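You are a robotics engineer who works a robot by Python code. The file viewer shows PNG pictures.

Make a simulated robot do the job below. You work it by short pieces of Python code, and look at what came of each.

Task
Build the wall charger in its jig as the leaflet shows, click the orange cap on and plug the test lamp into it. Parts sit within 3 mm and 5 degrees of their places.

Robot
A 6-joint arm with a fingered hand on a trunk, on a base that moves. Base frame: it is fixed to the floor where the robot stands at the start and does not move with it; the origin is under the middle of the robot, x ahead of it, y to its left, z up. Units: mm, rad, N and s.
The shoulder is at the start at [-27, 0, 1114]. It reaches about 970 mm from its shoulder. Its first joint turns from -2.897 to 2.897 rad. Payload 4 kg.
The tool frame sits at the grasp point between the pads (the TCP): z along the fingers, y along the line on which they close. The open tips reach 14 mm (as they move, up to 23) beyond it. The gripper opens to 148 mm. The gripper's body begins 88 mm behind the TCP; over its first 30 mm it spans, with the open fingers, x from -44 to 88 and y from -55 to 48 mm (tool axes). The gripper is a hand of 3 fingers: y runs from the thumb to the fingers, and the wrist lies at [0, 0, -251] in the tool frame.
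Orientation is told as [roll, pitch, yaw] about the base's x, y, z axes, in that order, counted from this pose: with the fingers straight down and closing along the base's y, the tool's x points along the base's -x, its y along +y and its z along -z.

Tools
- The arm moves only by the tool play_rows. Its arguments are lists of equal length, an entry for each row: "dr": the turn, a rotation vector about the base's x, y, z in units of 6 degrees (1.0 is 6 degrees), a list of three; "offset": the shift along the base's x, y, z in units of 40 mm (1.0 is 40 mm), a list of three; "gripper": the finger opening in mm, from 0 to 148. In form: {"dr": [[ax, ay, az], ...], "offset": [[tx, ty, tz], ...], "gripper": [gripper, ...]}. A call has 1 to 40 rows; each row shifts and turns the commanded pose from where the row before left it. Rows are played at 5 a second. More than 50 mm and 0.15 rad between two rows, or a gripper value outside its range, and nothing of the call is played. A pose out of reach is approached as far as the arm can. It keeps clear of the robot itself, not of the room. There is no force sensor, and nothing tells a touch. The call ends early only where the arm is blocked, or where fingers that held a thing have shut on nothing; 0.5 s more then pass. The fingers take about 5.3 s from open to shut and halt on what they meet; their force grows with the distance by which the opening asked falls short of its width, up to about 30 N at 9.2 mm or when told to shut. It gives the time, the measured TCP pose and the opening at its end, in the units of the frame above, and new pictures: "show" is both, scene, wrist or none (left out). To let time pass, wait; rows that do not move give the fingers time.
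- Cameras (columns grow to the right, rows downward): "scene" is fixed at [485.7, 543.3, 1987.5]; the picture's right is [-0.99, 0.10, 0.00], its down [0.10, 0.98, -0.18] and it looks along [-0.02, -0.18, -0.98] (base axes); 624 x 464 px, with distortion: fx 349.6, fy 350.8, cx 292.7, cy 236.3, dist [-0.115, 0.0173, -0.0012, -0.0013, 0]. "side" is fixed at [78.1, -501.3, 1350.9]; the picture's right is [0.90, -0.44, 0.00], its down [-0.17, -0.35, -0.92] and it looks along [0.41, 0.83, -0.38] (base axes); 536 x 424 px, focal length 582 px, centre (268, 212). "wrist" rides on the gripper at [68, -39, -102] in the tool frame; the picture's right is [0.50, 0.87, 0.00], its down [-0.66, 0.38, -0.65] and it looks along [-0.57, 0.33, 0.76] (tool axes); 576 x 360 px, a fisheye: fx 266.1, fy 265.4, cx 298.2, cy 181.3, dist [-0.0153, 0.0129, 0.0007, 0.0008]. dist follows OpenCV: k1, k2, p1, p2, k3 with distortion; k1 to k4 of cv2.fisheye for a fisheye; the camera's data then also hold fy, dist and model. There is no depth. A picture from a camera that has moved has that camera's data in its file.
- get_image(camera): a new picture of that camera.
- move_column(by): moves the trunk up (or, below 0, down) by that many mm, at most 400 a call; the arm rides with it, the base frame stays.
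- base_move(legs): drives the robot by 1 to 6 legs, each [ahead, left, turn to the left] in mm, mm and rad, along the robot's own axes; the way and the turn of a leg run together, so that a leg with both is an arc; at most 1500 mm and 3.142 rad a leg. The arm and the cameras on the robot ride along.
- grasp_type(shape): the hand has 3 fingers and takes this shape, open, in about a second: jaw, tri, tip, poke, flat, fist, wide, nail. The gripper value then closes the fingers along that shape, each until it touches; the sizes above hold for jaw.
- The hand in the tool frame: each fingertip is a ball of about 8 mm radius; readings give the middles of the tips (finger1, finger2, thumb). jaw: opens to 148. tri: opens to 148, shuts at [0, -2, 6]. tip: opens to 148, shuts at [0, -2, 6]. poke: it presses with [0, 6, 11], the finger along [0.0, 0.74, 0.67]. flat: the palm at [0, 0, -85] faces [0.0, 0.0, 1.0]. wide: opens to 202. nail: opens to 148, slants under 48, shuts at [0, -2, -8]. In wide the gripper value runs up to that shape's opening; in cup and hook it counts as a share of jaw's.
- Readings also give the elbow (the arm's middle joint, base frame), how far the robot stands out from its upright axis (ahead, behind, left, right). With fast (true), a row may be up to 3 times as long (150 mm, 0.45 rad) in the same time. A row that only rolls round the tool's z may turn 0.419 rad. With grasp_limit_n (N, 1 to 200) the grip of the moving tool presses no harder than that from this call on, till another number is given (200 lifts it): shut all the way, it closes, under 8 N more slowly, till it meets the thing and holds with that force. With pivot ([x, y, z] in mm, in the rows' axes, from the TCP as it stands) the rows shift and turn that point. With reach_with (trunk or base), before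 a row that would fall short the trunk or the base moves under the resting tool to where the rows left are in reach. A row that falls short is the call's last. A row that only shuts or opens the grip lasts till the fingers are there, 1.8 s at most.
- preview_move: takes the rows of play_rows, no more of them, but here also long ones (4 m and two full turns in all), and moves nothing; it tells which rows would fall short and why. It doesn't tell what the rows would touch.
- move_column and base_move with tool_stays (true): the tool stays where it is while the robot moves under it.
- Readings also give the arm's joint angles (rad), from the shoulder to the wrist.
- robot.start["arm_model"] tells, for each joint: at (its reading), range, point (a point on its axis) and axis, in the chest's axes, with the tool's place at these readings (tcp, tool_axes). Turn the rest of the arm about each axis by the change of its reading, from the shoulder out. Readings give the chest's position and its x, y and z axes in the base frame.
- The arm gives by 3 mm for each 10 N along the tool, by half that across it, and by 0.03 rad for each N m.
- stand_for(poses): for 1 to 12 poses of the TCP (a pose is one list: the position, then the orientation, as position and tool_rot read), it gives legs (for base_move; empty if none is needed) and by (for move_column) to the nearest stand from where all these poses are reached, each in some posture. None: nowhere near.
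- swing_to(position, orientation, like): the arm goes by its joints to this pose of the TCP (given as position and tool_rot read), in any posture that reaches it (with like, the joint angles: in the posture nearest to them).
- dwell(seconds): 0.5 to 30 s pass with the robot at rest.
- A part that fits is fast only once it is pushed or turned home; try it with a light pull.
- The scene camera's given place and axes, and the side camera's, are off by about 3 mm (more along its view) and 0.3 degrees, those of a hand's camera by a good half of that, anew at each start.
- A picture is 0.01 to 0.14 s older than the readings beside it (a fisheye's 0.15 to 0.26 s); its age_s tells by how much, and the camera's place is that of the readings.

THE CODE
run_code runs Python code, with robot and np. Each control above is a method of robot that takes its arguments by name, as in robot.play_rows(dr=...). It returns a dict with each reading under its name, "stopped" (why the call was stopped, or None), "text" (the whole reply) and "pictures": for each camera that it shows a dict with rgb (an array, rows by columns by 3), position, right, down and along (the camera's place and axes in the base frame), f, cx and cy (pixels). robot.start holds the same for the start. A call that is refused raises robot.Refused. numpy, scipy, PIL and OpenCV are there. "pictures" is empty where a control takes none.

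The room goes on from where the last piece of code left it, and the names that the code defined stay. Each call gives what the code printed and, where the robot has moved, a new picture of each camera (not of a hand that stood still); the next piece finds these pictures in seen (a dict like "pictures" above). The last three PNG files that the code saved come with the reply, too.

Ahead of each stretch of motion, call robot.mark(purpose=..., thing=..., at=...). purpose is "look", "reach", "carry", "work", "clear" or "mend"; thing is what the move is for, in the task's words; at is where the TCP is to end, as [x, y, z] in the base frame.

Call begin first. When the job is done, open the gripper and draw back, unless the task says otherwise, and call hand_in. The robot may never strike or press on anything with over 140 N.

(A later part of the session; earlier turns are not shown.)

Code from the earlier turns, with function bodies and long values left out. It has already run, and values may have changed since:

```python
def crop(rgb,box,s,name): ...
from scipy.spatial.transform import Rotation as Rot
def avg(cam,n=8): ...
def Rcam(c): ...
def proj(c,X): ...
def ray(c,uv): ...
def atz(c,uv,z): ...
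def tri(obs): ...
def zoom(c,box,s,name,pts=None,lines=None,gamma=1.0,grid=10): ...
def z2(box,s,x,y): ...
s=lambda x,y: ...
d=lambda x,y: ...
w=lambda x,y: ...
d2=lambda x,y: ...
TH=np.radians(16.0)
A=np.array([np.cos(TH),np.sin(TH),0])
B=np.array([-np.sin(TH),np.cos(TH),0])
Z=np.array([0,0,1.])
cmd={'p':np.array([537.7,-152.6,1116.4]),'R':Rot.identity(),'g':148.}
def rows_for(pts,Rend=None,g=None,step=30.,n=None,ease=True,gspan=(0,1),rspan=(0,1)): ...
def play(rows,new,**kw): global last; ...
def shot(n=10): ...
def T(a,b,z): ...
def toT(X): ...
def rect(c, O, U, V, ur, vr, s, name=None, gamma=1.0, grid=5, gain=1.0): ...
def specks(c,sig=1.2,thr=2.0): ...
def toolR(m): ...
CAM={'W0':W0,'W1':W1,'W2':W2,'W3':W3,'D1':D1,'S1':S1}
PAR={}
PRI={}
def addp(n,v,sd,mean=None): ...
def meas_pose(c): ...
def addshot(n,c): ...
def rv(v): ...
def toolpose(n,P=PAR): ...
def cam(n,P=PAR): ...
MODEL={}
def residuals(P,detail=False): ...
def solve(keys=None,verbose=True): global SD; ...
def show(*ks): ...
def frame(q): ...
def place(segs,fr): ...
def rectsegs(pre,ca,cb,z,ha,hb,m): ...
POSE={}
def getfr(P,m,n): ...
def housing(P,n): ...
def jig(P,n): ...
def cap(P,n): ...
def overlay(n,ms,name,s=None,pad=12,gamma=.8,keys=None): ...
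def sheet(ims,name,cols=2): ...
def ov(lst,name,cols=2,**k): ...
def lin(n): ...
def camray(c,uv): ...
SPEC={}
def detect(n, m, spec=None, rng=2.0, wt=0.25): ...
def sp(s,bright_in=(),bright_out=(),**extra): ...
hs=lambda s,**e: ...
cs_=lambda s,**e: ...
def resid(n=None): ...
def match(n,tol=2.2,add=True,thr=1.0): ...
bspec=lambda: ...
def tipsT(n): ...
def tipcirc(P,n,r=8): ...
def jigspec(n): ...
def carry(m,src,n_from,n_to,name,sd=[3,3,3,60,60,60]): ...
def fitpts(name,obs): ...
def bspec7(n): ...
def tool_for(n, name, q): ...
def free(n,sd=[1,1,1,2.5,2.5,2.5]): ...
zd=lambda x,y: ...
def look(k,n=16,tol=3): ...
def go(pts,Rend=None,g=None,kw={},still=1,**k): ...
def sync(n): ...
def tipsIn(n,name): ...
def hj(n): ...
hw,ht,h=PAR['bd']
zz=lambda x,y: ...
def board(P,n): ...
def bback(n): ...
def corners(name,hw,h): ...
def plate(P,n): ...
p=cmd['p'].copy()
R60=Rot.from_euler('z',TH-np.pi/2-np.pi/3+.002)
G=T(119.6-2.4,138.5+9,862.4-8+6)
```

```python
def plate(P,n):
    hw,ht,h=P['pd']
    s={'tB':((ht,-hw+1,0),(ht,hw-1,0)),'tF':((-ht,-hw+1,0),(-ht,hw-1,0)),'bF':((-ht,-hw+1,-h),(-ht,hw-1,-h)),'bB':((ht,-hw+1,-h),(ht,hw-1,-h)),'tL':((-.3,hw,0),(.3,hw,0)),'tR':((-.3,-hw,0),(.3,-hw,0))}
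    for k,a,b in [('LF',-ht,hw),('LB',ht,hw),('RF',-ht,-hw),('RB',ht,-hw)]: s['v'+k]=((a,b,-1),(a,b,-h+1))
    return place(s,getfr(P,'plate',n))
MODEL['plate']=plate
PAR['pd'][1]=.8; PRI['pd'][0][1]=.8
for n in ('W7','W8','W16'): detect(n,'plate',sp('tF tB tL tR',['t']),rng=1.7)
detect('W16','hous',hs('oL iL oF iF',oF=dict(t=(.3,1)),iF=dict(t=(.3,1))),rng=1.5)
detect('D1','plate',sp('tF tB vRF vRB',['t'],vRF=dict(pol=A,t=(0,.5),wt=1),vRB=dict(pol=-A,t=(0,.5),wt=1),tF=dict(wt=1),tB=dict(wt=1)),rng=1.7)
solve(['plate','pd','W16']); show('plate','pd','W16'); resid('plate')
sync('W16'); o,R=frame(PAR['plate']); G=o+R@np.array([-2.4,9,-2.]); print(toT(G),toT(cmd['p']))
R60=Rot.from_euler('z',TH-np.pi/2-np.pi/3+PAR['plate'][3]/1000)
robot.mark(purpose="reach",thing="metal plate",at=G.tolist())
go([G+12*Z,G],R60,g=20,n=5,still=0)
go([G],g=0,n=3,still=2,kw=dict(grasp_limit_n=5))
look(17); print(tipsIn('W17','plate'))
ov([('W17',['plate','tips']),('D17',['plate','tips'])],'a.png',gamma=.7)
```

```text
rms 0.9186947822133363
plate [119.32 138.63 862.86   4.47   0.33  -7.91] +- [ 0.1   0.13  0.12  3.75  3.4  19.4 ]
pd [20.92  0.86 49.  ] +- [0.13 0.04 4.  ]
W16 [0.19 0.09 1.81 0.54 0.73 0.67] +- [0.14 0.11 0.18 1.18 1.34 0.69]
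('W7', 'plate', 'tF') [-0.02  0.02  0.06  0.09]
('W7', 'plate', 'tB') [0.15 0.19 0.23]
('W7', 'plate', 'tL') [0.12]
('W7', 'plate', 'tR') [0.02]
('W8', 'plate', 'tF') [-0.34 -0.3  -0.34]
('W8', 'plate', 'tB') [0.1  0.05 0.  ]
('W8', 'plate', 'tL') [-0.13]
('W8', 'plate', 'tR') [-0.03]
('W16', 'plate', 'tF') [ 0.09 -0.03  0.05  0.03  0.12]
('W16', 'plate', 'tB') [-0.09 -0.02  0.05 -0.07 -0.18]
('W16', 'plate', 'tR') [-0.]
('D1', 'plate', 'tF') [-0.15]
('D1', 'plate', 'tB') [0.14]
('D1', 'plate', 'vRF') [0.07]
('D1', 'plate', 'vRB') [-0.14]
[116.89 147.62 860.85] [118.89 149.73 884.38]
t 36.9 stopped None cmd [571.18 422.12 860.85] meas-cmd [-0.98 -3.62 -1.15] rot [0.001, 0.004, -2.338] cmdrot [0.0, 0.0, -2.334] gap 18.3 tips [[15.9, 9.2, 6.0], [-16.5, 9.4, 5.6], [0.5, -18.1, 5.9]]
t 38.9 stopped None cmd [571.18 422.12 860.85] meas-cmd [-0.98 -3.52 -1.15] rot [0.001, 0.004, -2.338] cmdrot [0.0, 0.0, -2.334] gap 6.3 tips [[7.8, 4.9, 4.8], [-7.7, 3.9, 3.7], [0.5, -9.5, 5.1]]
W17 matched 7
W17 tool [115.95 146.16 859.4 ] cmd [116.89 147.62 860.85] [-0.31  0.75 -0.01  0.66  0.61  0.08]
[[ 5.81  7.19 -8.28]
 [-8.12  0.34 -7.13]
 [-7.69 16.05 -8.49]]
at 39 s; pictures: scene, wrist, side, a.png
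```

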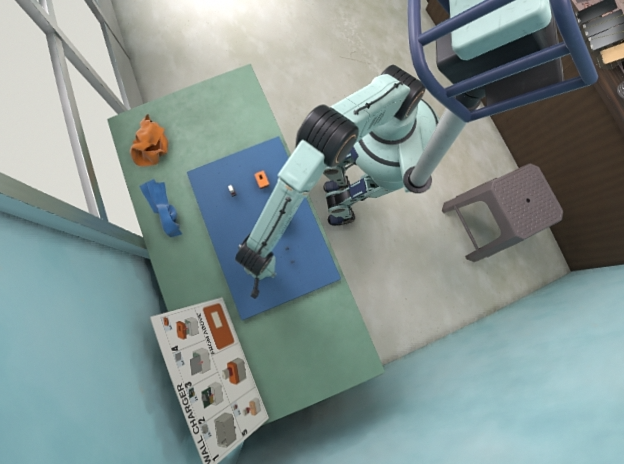

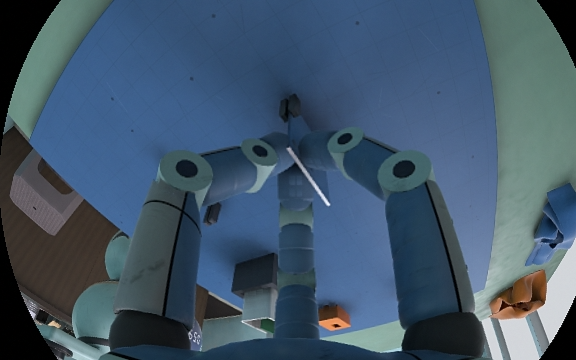

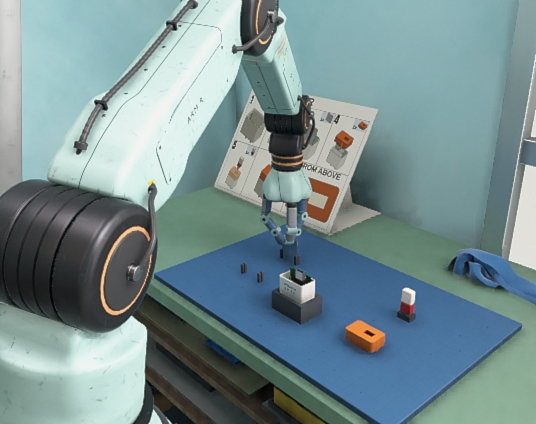

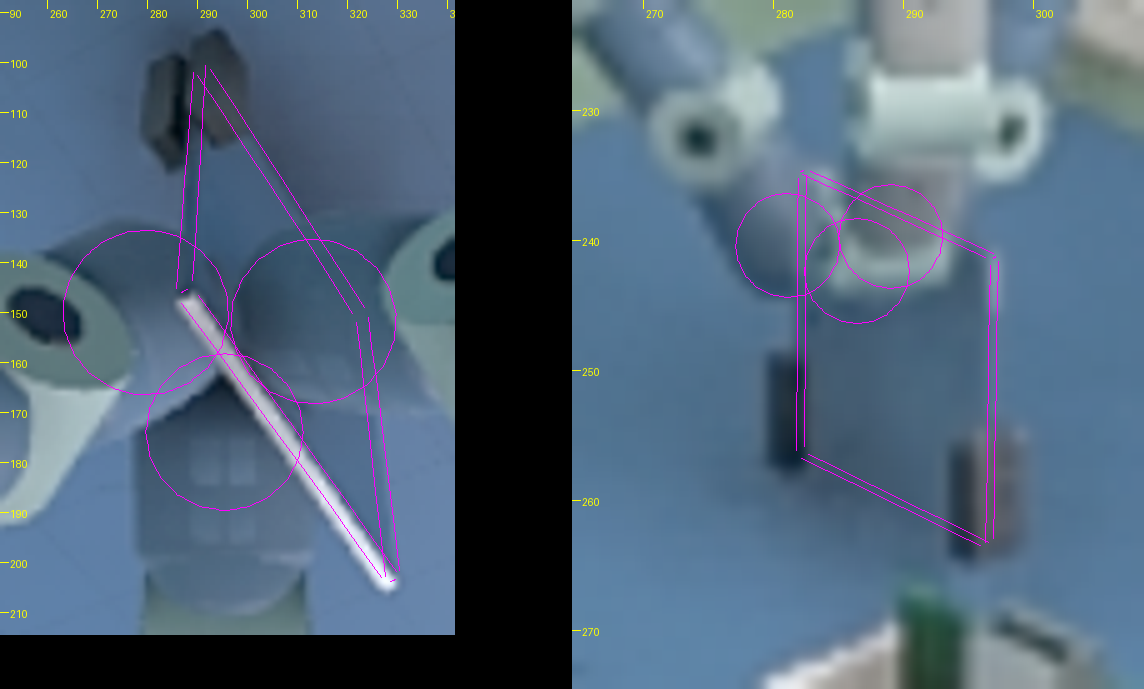

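```python
sync('W17'); p=cmd['p'].copy(); G=T(-14.1,4.8,944)
robot.mark(purpose="carry",thing="metal plate",at=T(-14.1,4.8,897).tolist())
go([p+45*Z,T(95,120,952),G+6*Z,G],n=15)
look(18)
def hj(n,**e):
    o=dict(iB=dict(t=(.15,.95)),iL=dict(t=(.35,.9)),oF=dict(t=(.5,1)));o.update(e)
    detect(n,'hous',hs('iL iB oF',**o),rng=2); detect(n,'jig',sp('tL tB',tB=dict(t=(.1,1)),tL=dict(t=(.25,1))),rng=2); solve([n],False)
hj('W18'); carry('plate','plate','W17','W18','p18'); print(PAR['p18'])
ov([('W18',['plate','hous']),('D18',['plate','hous'])],'a.png',gamma=.7)
zoom(CAM['W18'],(260,70,365,215),8,'b.png',gamma=.7)
```

```text
t 42.5 stopped None cmd [484.62 248.73 944.  ] meas-cmd [-0.32 -0.63  1.3 ] rot [0.004, -0.002, -2.329] cmdrot [-0.001, 0.004, -2.337] gap 6.2 tips [[7.8, 4.9, 4.8], [-8.0, 3.5, 5.1], [0.2, -8.5, 5.1]]
W18 matched 8
W18 tool [-14.59   4.34 944.55] cmd [-14.1   4.8 944. ] [ 0.72 -0.46 -0.14 -1.97  1.29 -2.12]
[-11.2   -2.98 948.13  11.48  -9.2   -3.86]
at 43 s; pictures: scene, wrist, side, a.png, b.png
```

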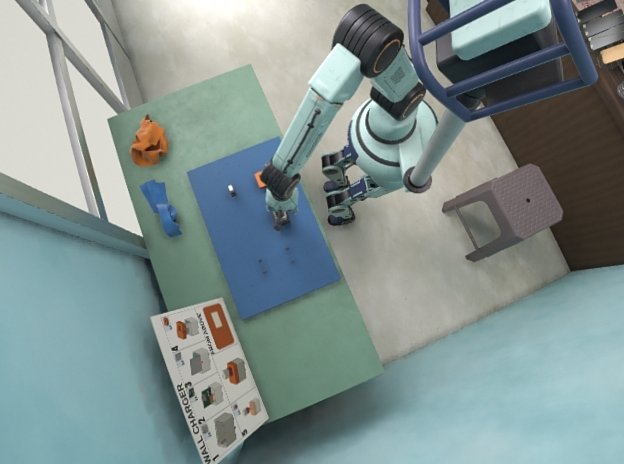

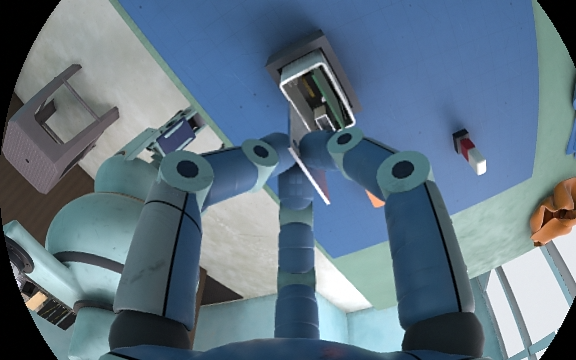

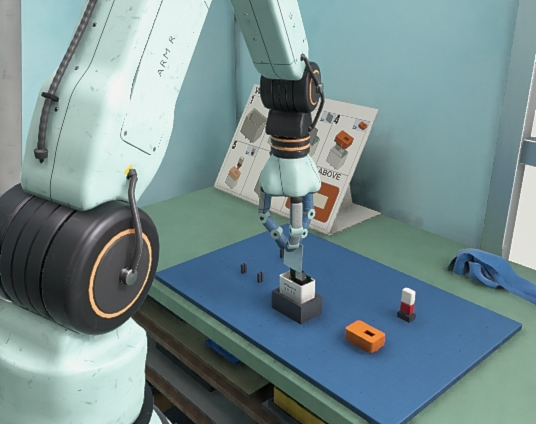

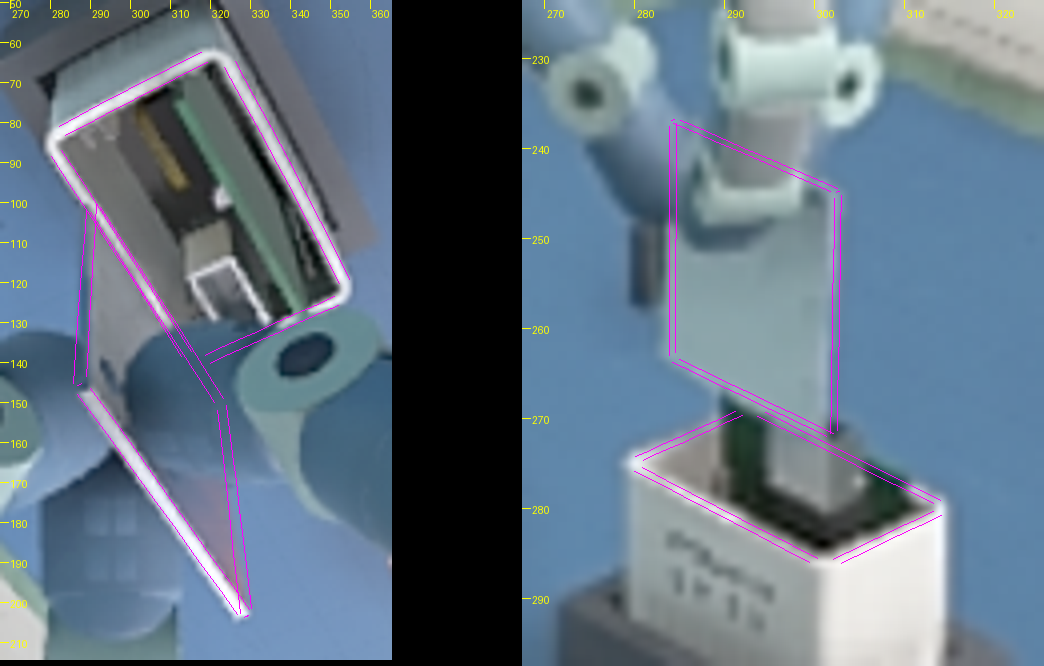

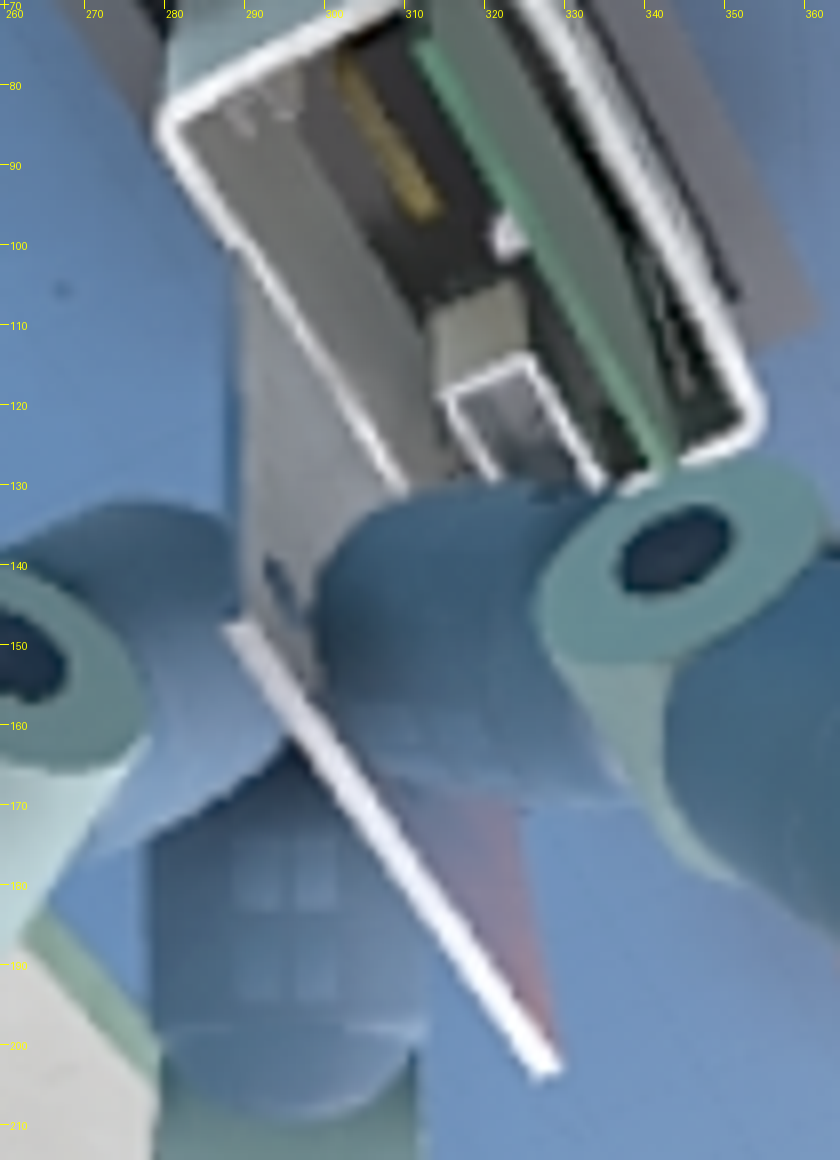

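```python
detect('W18','hous',hs('iL oL iB oF iF oR iR',oF=dict(t=(.75,1)),iF=dict(t=(.75,1)),oR=dict(t=(.8,1)),iR=dict(t=(.8,1))),rng=1.5); solve(['W18'],False)
PAR['pd'][2]=50; PRI['pd']=(PAR['pd'].copy(),np.array([.2,.05,.5]))
detect('W18','plate',sp('tF tB tL tR vLF vLB vRB bB',['t'],vLF=dict(pol=-A,t=(.4,.9)),vLB=dict(pol=A,ch=[1,0,0],t=(.05,.9)),vRB=dict(ch=[-1,0,1],pol=A,t=(.05,.45)),bB=dict(pol=A,t=(.45,.95))),rng=1.7)
detect('D18','plate',sp('vLF vRB bF',vLF=dict(pol=A,t=(.6,1)),vRB=dict(pol=-A,t=(.2,.8)),bF=dict(pol=Z,t=(.4,1))),rng=1.7)
solve(['p18','pd']); show('p18','pd','W18'); resid('W18'); resid('D18'); corners('p18',PAR['pd'][0],PAR['pd'][2])
addp('b18',PAR['b15'],[1,.4,1,30,8,15.]); POSE['board','W18']='b18'
detect('W18','board',sp('tF tF2 sL sB sF',['s'],tF=dict(pol=A),tF2=dict(pol=A,t=(.2,.8)),sB=dict(t=(.2,1)),sF=dict(t=(.4,1))),rng=1.5); solve(['b18']); show('b18'); corners('b18',24,51)
ho=frame(PAR['hous'])[0]
ims=[rect(cam(n),ho-9*Z,-B,A,(-28,-10),(-18,0),24,gamma=.7,grid=2) for n in ('W2','W7','W9','W10','W12','W18')]; sheet(ims,'a.png',3)
```

```text
rms 0.8988304655667831
p18 [-11.2   -2.93 948.33  -7.39   0.81  11.12] +- [ 0.16  0.4   0.41  4.18 11.46  6.06]
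pd [20.92  0.86 50.12] +- [0.09 0.02 0.47]
W18 [ 0.76 -0.37 -0.1  -2.39  1.92 -2.13] +- None
('sp', 'W18') [ 0.17 -0.03 -0.01  0.09  0.11 -0.03 -0.08 -0.13 -0.32  0.43  0.19 -0.07  0.06 -0.14  0.22  0.01]
('W18', 'hous', 'iL') [-0.11  0.19 -0.1 ]
('W18', 'hous', 'oL') [-0.11 -0.11 -0.1 ]
('W18', 'hous', 'iB') [-0.1   0.01 -0.19 -0.18 -0.27]
('W18', 'hous', 'oF') [0.02]
('W18', 'hous', 'iF') [-0.28]
('W18', 'hous', 'oR') [-0.24]
('W18', 'hous', 'iR') [0.06]
('W18', 'jig', 'tL') [0.24 0.24 0.14 0.03]
('W18', 'jig', 'tB') [0.48 0.28 0.27 0.27 0.17]
('W18', 'plate', 'tF') [-0.03  0.06  0.04  0.    0.05]
('W18', 'plate', 'tB') [ 0.16  0.05 -0.08 -0.02 -0.09]
('W18', 'plate', 'tR') [0.09]
('W18', 'plate', 'vLF') [-0.07]
('W18', 'plate', 'vLB') [ 0.01 -0.08  0.24]
('W18', 'plate', 'vRB') [-0.14]
('D18', 'plate', 'vLF') [0.12]
('D18', 'plate', 'vRB') [0.14]
('D18', 'plate', 'bF') [-0.06]
TL,TR,BL,BR [array([-10.38,  20.74,  71.72]), array([-10.69, -21.09,  71.69]), array([-10.94,  20.79,  21.61]), array([-11.24, -21.05,  21.58])]
rms 0.8965904055503632
b18 [  6.42  -2.65 885.31   5.47   2.03 -10.04] +- [ 0.13  0.32  0.64  7.46  7.96 13.09]
TL,TR,BL,BR [array([ 6.96, 24.11,  8.74]), array([  7.22, -23.89,   8.65]), array([  7.47,  24.21, -42.26]), array([  7.73, -23.79, -42.35])]
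at 43 s; pictures: a.png
```

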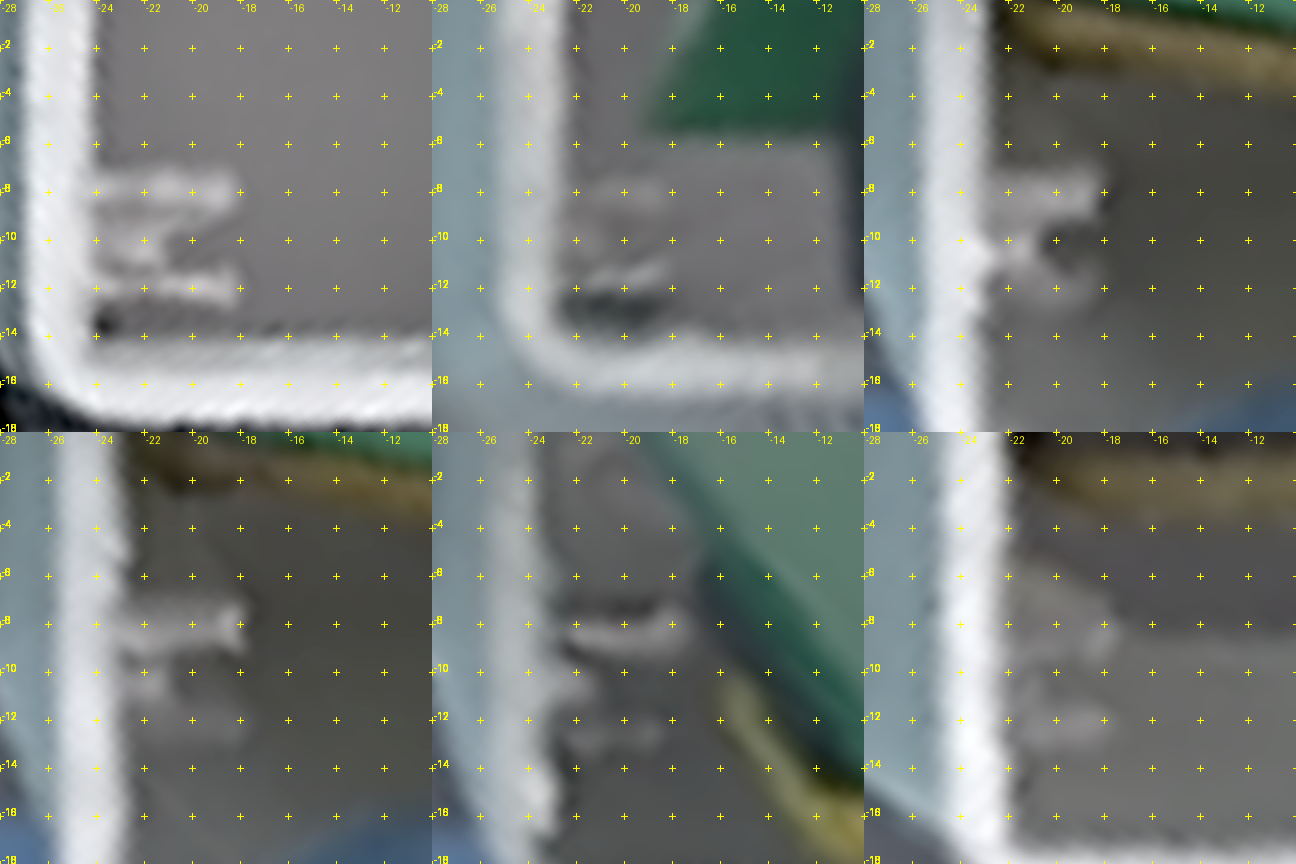

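```python
sync('W18'); Hs=PAR['hous']
p2,R2=tool_for('W18','p18',[Hs[0]-10.2,Hs[1],Hs[2]+45,3,0,2]); print(toT(p2))
go([p2],R2,n=6)
look(19); detect('W19','hous',hs('iL oL iB',iB=dict(t=(.2,1))),rng=1.5); detect('W19','jig',SPEC['W18','jig']); solve(['W19'],False)
carry('plate','p18','W18','W19','p19',[.7,.7,.7,20,8,20]); print(PAR['p19'])
s_=dict(SPEC['W18','plate']); s_.pop('bB'); s_.pop('vRB'); s_['vLB']=dict(t=(.4,.9))
detect('W19','plate',s_,rng=1.5); detect('D19','plate',sp('vLF vRB',vLF=dict(pol=A,t=(.55,.75)),vRB=dict(pol=-A,t=(.15,.4))),rng=1.7)
solve(['p19']); show('p19'); resid('W19'); corners('p19',PAR['pd'][0],PAR['pd'][2])
ov([('W19',['plate','hous']),('D19',['plate','hous'])],'a.png',gamma=.7)
zoom(CAM['W19'],(260,65,365,215),8,'b.png',gamma=.7)
```

```text
[-14.25   4.55 917.84]
t 44.0 stopped None cmd [484.55 248.45 917.84] meas-cmd [-0.15 -1.75 -0.54] rot [0.007, 0.008, -2.319] cmdrot [0.01, 0.003, -2.32] gap 6.7 tips [[8.6, 4.2, 5.0], [-7.2, 2.7, 3.9], [0.4, -7.8, 4.1]]
W19 matched 7
W19 tool [-14.89   3.34 918.24] cmd [-14.25   4.55 917.84] [-0.08  0.04  1.43 -0.48  1.02 -2.63]
[-11.42  -3.82 922.08   1.35   5.01   1.26]
rms 0.8899071690667795
p19 [-11.26  -4.03 922.04  14.35  16.06   1.45] +- [0.15 0.3  0.42 3.96 5.77 6.52]
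('sp', 'W19') [-0.04  0.17  0.12  0.08  0.07 -0.11 -0.01  0.22 -0.11 -0.03  0.16  0.19  0.26 -0.32]
('W19', 'hous', 'iL') [-0.2   0.2  -0.1   0.09]
('W19', 'hous', 'oL') [-0.1  -0.11 -0.01 -0.21]
('W19', 'hous', 'iB') [-0.02 -0.11 -0.1  -0.3  -0.29]
('W19', 'jig', 'tL') [ 0.23  0.53  0.22 -0.08]
('W19', 'jig', 'tB') [0.43 0.33 0.24 0.15 0.15]
('W19', 'plate', 'tF') [-0.01 -0.08 -0.03 -0.07  0.01]
('W19', 'plate', 'tB') [ 0.09  0.12  0.06 -0.07  0.01]
('W19', 'plate', 'tL') [0.16]
('W19', 'plate', 'tR') [-0.13]
('W19', 'plate', 'vLF') [0.12]
TL,TR,BL,BR [array([-10.9 ,  19.63,  45.76]), array([-10.3 , -22.19,  45.09]), array([-10.97,  20.44,  -4.35]), array([-10.37, -21.39,  -5.03])]
at 44 s; pictures: scene, wrist, side, a.png, b.png
```

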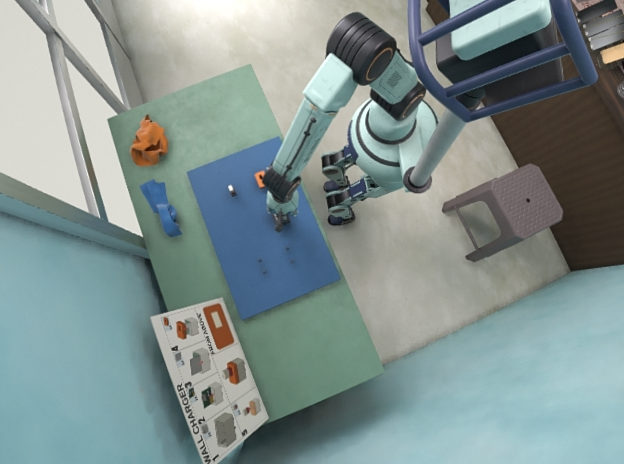

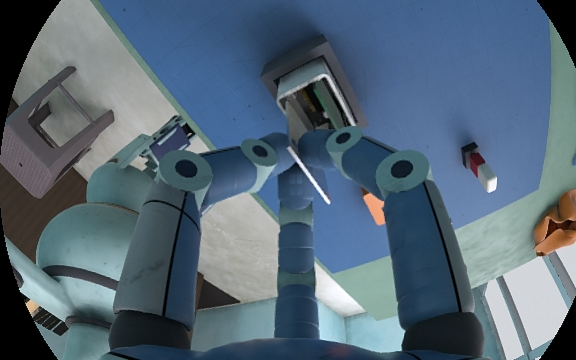

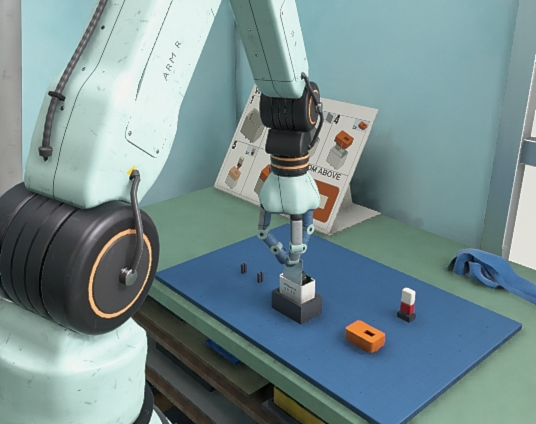

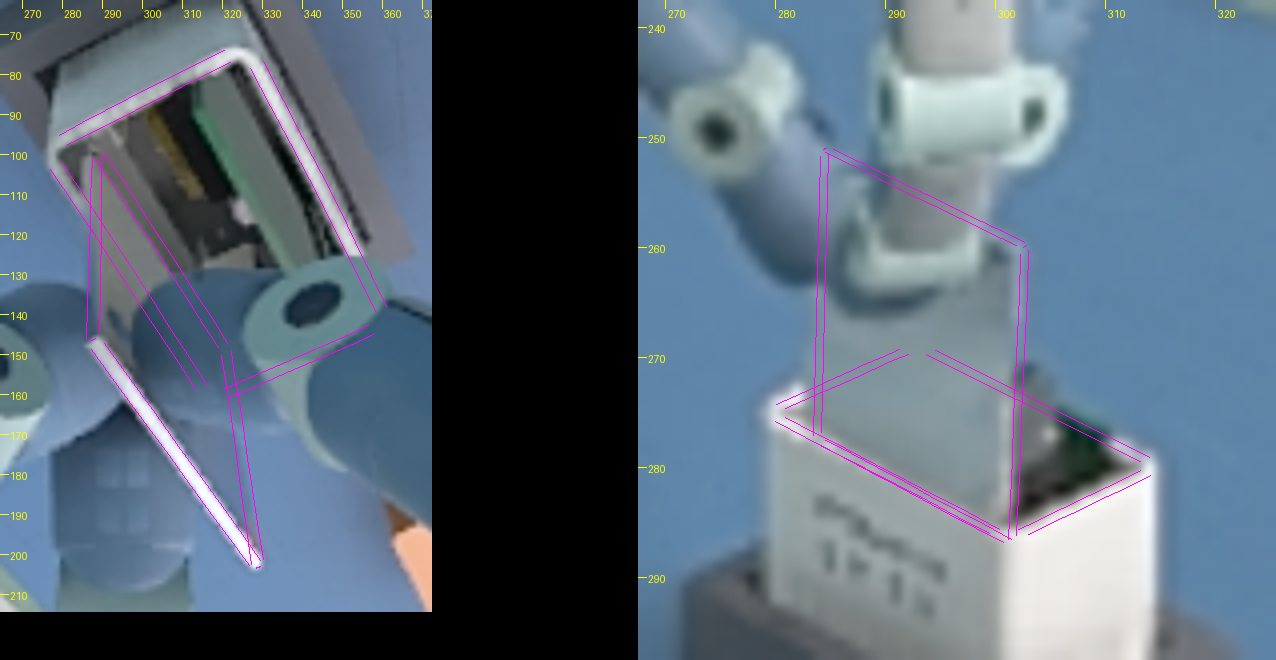

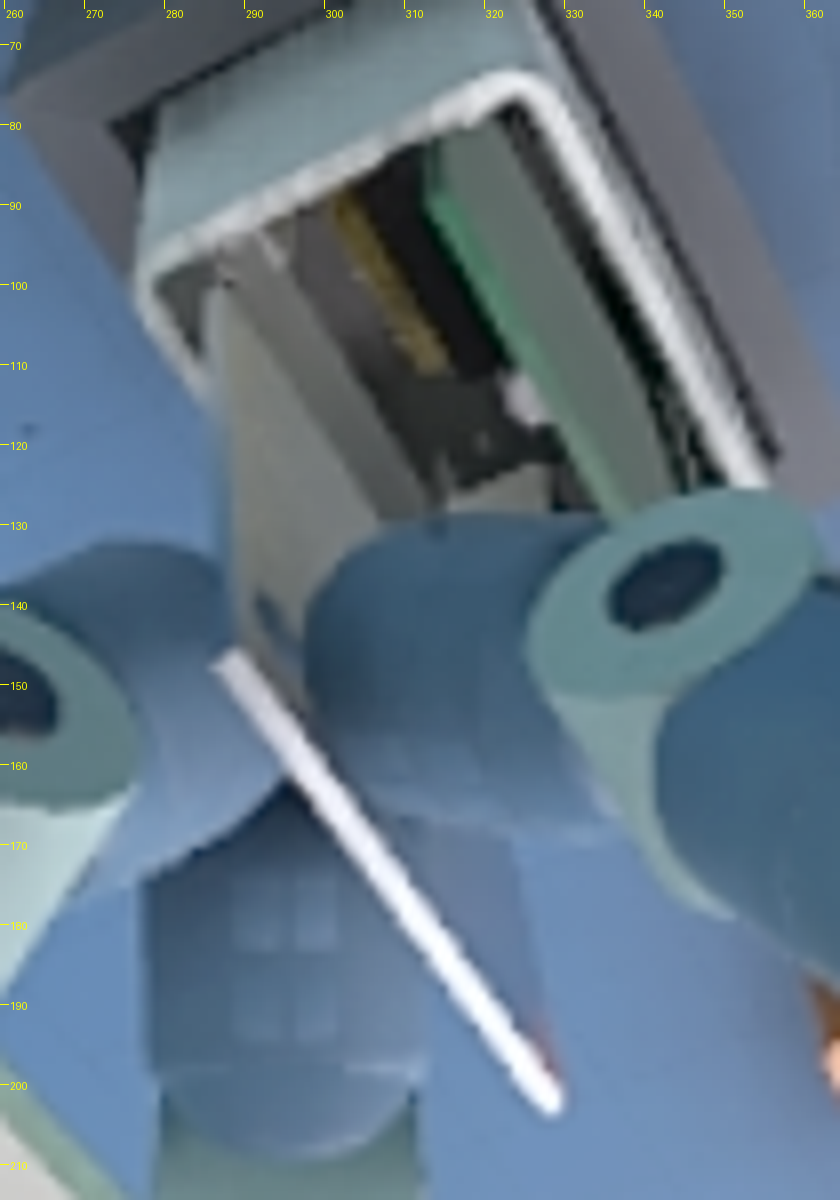

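```python
PAR['p19'][5]=28; PRI['p19']=(np.array([-11.4,-3.8,922,3,5,20.]),np.array([1,1,1,30,12,50.]))
s_['vLB']=dict(pol=A,ch=[1,0,-1],t=(.3,.6)); s_['bB']=dict(pol=-A,t=(.45,.9)); s_['vLF']=dict(t=(.45,.7),pol=-A); s_['vRB']=dict(pol=A,t=(.1,.5))
detect('W19','plate',s_,rng=2); detect('D19','plate',sp('vLF vRB',vLF=dict(pol=A,t=(.55,.75),ch=[1,0,0]),vRB=dict(pol=-A,t=(.1,.4),ch=[1,0,0])),rng=2)
solve(['p19']); show('p19'); resid('plate'); corners('p19',PAR['pd'][0],PAR['pd'][2])
ov([('W19',['plate','hous']),('D19',['plate','hous'])],'a.png',gamma=.7)
```

```text
rms 0.8955942916153387
p19 [-11.37  -4.24 921.74  12.46  14.18  36.  ] +- [0.15 0.28 0.42 3.18 5.61 2.42]
('W7', 'plate', 'tF') [-0.02  0.02  0.05  0.09]
('W7', 'plate', 'tB') [0.15 0.19 0.23]
('W7', 'plate', 'tL') [0.11]
('W7', 'plate', 'tR') [0.03]
('W8', 'plate', 'tF') [-0.34 -0.3  -0.34]
('W8', 'plate', 'tB') [0.1  0.05 0.  ]
('W8', 'plate', 'tL') [-0.13]
('W8', 'plate', 'tR') [-0.02]
('W16', 'plate', 'tF') [ 0.09 -0.04  0.05  0.03  0.12]
('W16', 'plate', 'tB') [-0.09 -0.02  0.06 -0.07 -0.18]
('W16', 'plate', 'tR') [0.01]
('D1', 'plate', 'tF') [-0.15]
('D1', 'plate', 'tB') [0.14]
('D1', 'plate', 'vRF') [0.07]
('D1', 'plate', 'vRB') [-0.14]
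('W18', 'plate', 'tF') [-0.03  0.06  0.04  0.    0.05]
('W18', 'plate', 'tB') [ 0.16  0.05 -0.08 -0.02 -0.09]
('W18', 'plate', 'tR') [0.09]
('W18', 'plate', 'vLF') [-0.07]
('W18', 'plate', 'vLB') [ 0.01 -0.08  0.24]
('W18', 'plate', 'vRB') [-0.14]
('D18', 'plate', 'vLF') [0.12]
('D18', 'plate', 'vRB') [0.14]
('D18', 'plate', 'bF') [-0.06]
('W19', 'plate', 'tF') [ 0.08  0.05  0.01 -0.03  0.02]
('W19', 'plate', 'tB') [ 0.19  0.15  0.01 -0.13 -0.08]
('W19', 'plate', 'tL') [0.05]
('W19', 'plate', 'tR') [0.06]
('W19', 'plate', 'vLF') [0.91]
('W19', 'plate', 'vLB') [-0.42]
('W19', 'plate', 'bB') [ 0.08 -0.04]
('W19', 'plate', 'vRB') [-0.14 -0.23]
('D19', 'plate', 'vLF') [0.08]
('D19', 'plate', 'vRB') [0.11]
TL,TR,BL,BR [array([-10.96,  19.42,  45.43]), array([-10.45, -22.4 ,  44.83]), array([-12.77,  20.12,  -4.65]), array([-12.26, -21.7 ,  -5.26])]
at 44 s; pictures: a.png
```

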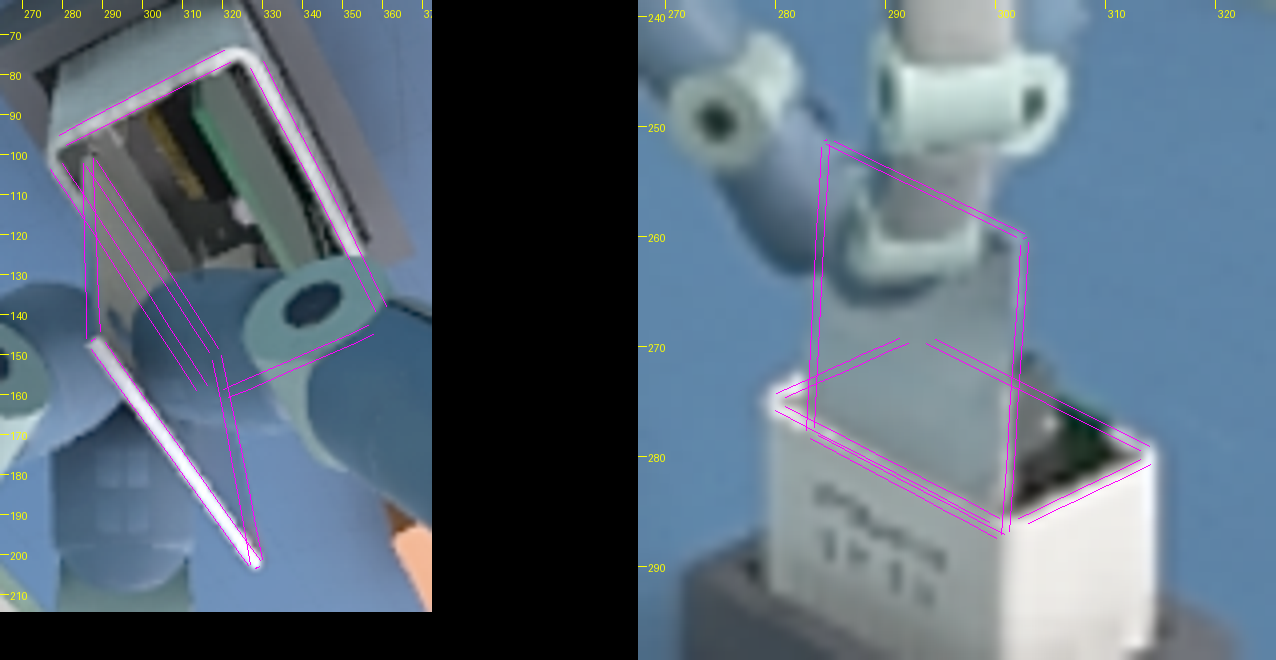

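```python
sync('W19')
p2,R2=tool_for('W19','p19',[Hs[0]-10.15+50*.02,Hs[1]-.2,Hs[2]+43.2,4,5,20]); print(toT(p2))
go([p2],R2,n=2)
def pfit(k,prev,dspec=True):
    w='W%d'%k; detect(w,'hous',hs('iL oL iB',iB=dict(t=(.35,1))),rng=1.5); detect(w,'jig',SPEC['W18','jig']); solve([w],False)
    carry('plate','p%d'%prev,'W%d'%prev,w,'p%d'%k,[1,1,1,30,12,50]); print(PAR['p%d'%k])
    for rr in (2.2,1.5):
        detect(w,'plate',s_,rng=rr)
        if dspec: detect('D%d'%k,'plate',SPEC['D19','plate'],rng=rr)
        solve(['p%d'%k],False)
    show('p%d'%k); resid(w); resid('D%d'%k); corners('p%d'%k,PAR['pd'][0],PAR['pd'][2])
    ov([(w,['plate','hous']),('D%d'%k,['plate','hous'])],'a.png',gamma=.7); zoom(CAM[w],(260,65,365,215),8,'b.png',gamma=.7)
look(20); pfit(20,19)
```

```text
[-13.11   4.8  916.29]
t 44.8 stopped None cmd [485.57 249.   916.29] meas-cmd [ 0.43  1.3  -0.19] rot [0.026, 0.014, -2.328] cmdrot [0.022, 0.015, -2.33] gap 6.7 tips [[8.6, 4.2, 5.0], [-7.2, 2.7, 3.9], [0.4, -7.8, 4.1]]
W20 matched 7
W20 tool [-12.87   5.21 915.64] cmd [-13.11   4.8  916.29] [-0.63 -1.04  0.45  1.39  5.06  1.39]
[ -9.56  -2.41 919.2    7.59   3.51  24.75]
p20 [ -9.48  -2.4  919.31   8.77   5.33  33.11] +- [0.15 0.29 0.43 3.1  5.73 2.42]
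('sp', 'W20') [ 0.15  0.02  0.13  0.04 -0.14 -0.2   0.14 -0.02 -0.19  0.17  0.14  0.27  0.19 -0.17]
('W20', 'hous', 'iL') [-0.34 -0.24 -0.04 -0.04]
('W20', 'hous', 'oL') [ 0.16  0.06 -0.04  0.06]
('W20', 'hous', 'iB') [-0.08 -0.08 -0.18 -0.38]
('W20', 'jig', 'tL') [ 0.18  0.48  0.08 -0.02]
('W20', 'jig', 'tB') [0.42 0.32 0.21 0.21 0.11]
('W20', 'plate', 'tF') [0.02 0.02 0.01 0.01 0.  ]
('W20', 'plate', 'tB') [ 0.12  0.11  0.01 -0.09 -0.1 ]
('W20', 'plate', 'tL') [-0.02]
('W20', 'plate', 'tR') [0.06]
('W20', 'plate', 'vLB') [0.1]
('W20', 'plate', 'bB') [0.01 0.  ]
('W20', 'plate', 'vRB') [-0.09 -0.09]
('D20', 'plate', 'vLF') [-0.01]
('D20', 'plate', 'vRB') [0.09]
TL,TR,BL,BR [array([-9.  , 21.27, 42.81]), array([ -8.63, -20.56,  42.58]), array([-10.66,  21.53,  -7.29]), array([-10.29, -20.3 ,  -7.52])]
at 45 s; pictures: scene, wrist, side, a.png, b.png
```

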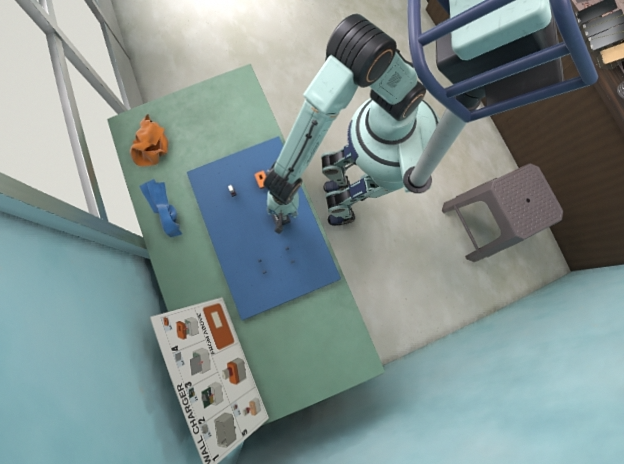

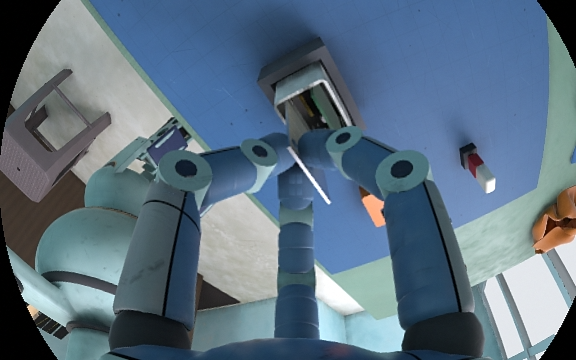

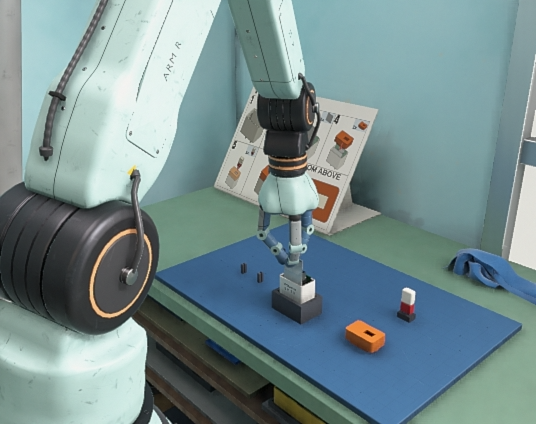

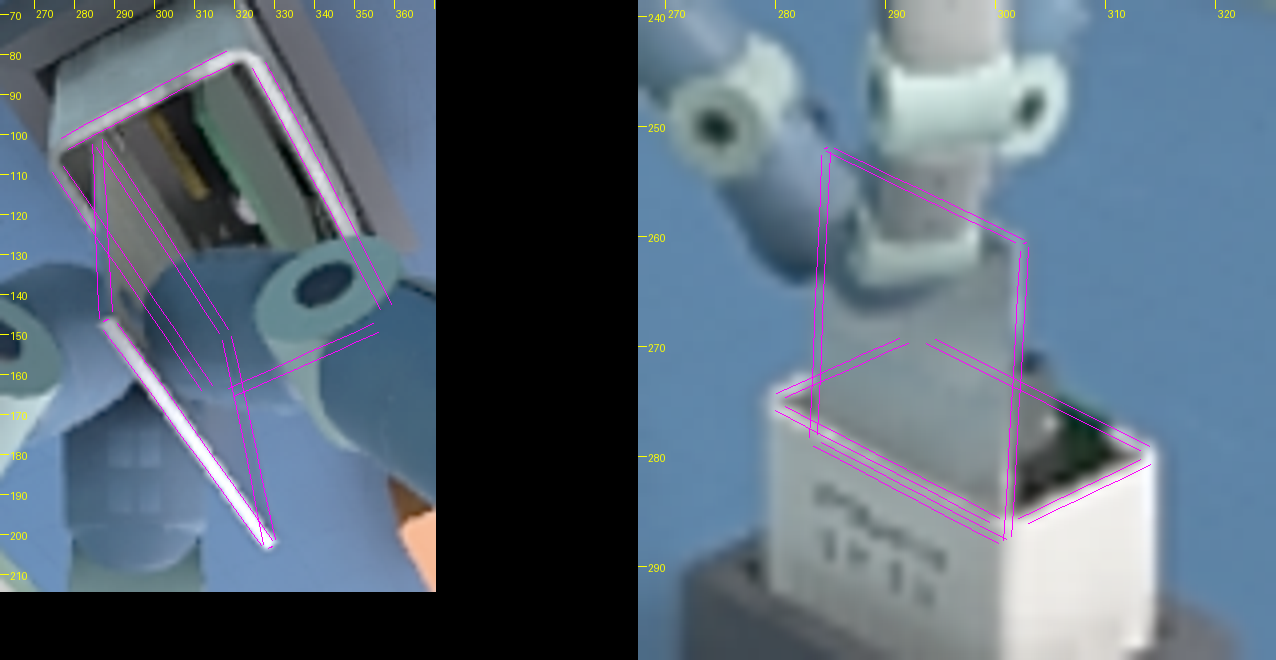

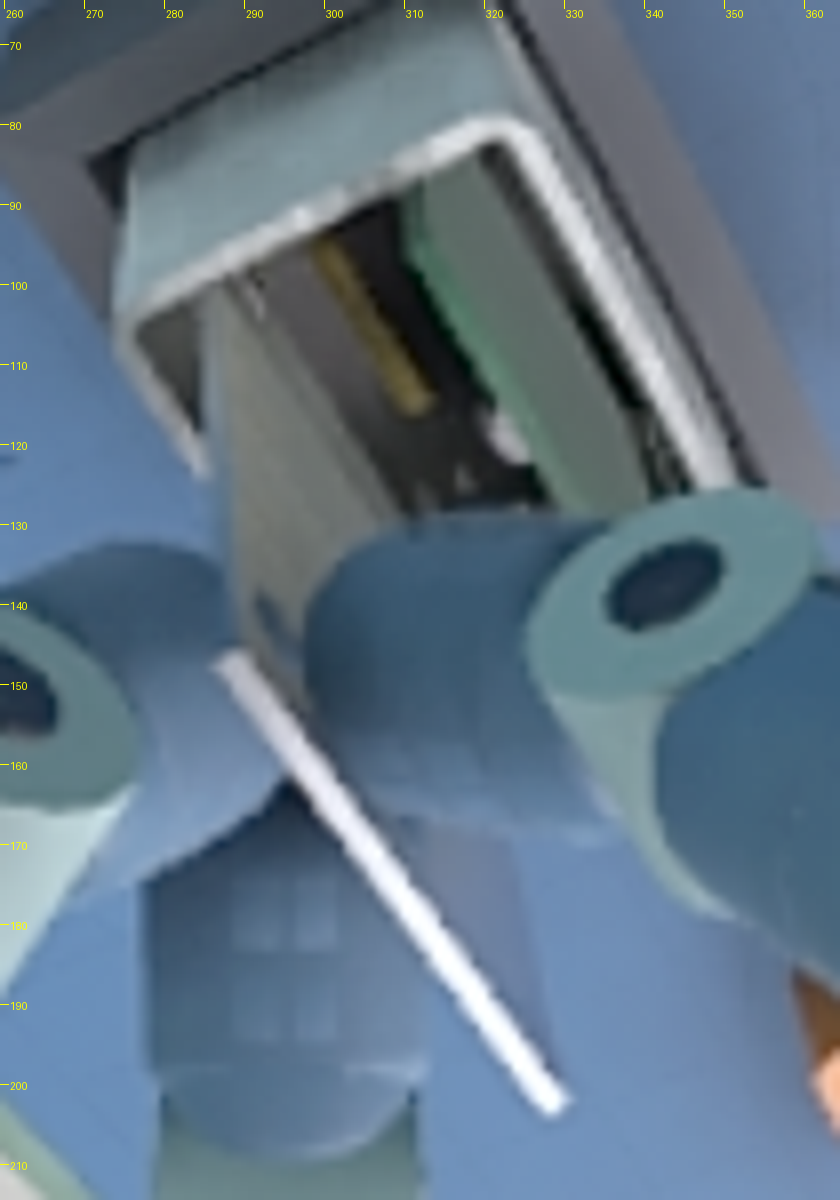

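```python
sync('W20'); p=cmd['p'].copy(); G=p-19.5*Z-1.0*A-.4*B
robot.mark(purpose="work",thing="metal plate",at=G.tolist())
go([p-1.5*Z+.5*A-.5*B,p-6*Z+.4*A-.5*B,G],n=8)
s_.pop('bB'); look(21); pfit(21,20,False)
```

```text
t 46.9 stopped None cmd [484.78 248.9  896.18] meas-cmd [-0.18  0.3   0.52] rot [0.026, 0.012, -2.327] cmdrot [0.021, 0.01, -2.326] gap 6.7 tips [[8.6, 4.2, 5.0], [-6.9, 3.5, 4.4], [0.4, -7.8, 4.1]]
W21 matched 7
W21 tool [-14.51   4.64 895.36] cmd [-13.9    4.92 896.18] [ 0.18  0.05 -1.36  0.24  2.11 -2.37]
[-11.03  -2.96 898.97   5.26   1.93  32.7 ]
p21 [-11.24  -3.48 898.55   2.87   8.24  29.88] +- [0.21 0.45 0.61 3.94 8.42 6.56]
('sp', 'W21') [ 0.09  0.09  0.14 -0.04  0.03 -0.18  0.08  0.05 -0.1   0.12  0.15 -0.01  0.14 -0.16]
('W21', 'hous', 'oL') [-0.23  0.16 -0.05]
('W21', 'hous', 'iB') [-0.49 -0.48 -0.47]
('W21', 'jig', 'tL') [ 0.47 -0.34  0.46 -0.04 -0.14]
('W21', 'jig', 'tB') [0.61 0.51 0.41 0.32 0.32]
('W21', 'plate', 'tF') [ 0.03  0.02  0.01  0.   -0.01]
('W21', 'plate', 'tB') [ 0.13  0.02  0.01 -0.1  -0.11]
('W21', 'plate', 'tL') [0.]
('W21', 'plate', 'tR') [-0.02]
('W21', 'plate', 'vLB') [0.15]
('W21', 'plate', 'vRB') [ 0.02 -0.2 ]
TL,TR,BL,BR [array([-10.63,  20.19,  22.1 ]), array([-10.52, -21.64,  21.76]), array([-12.13,  20.61, -27.99]), array([-12.02, -21.23, -28.34])]
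at 47 s; pictures: scene, wrist, side, a.png, b.png
```

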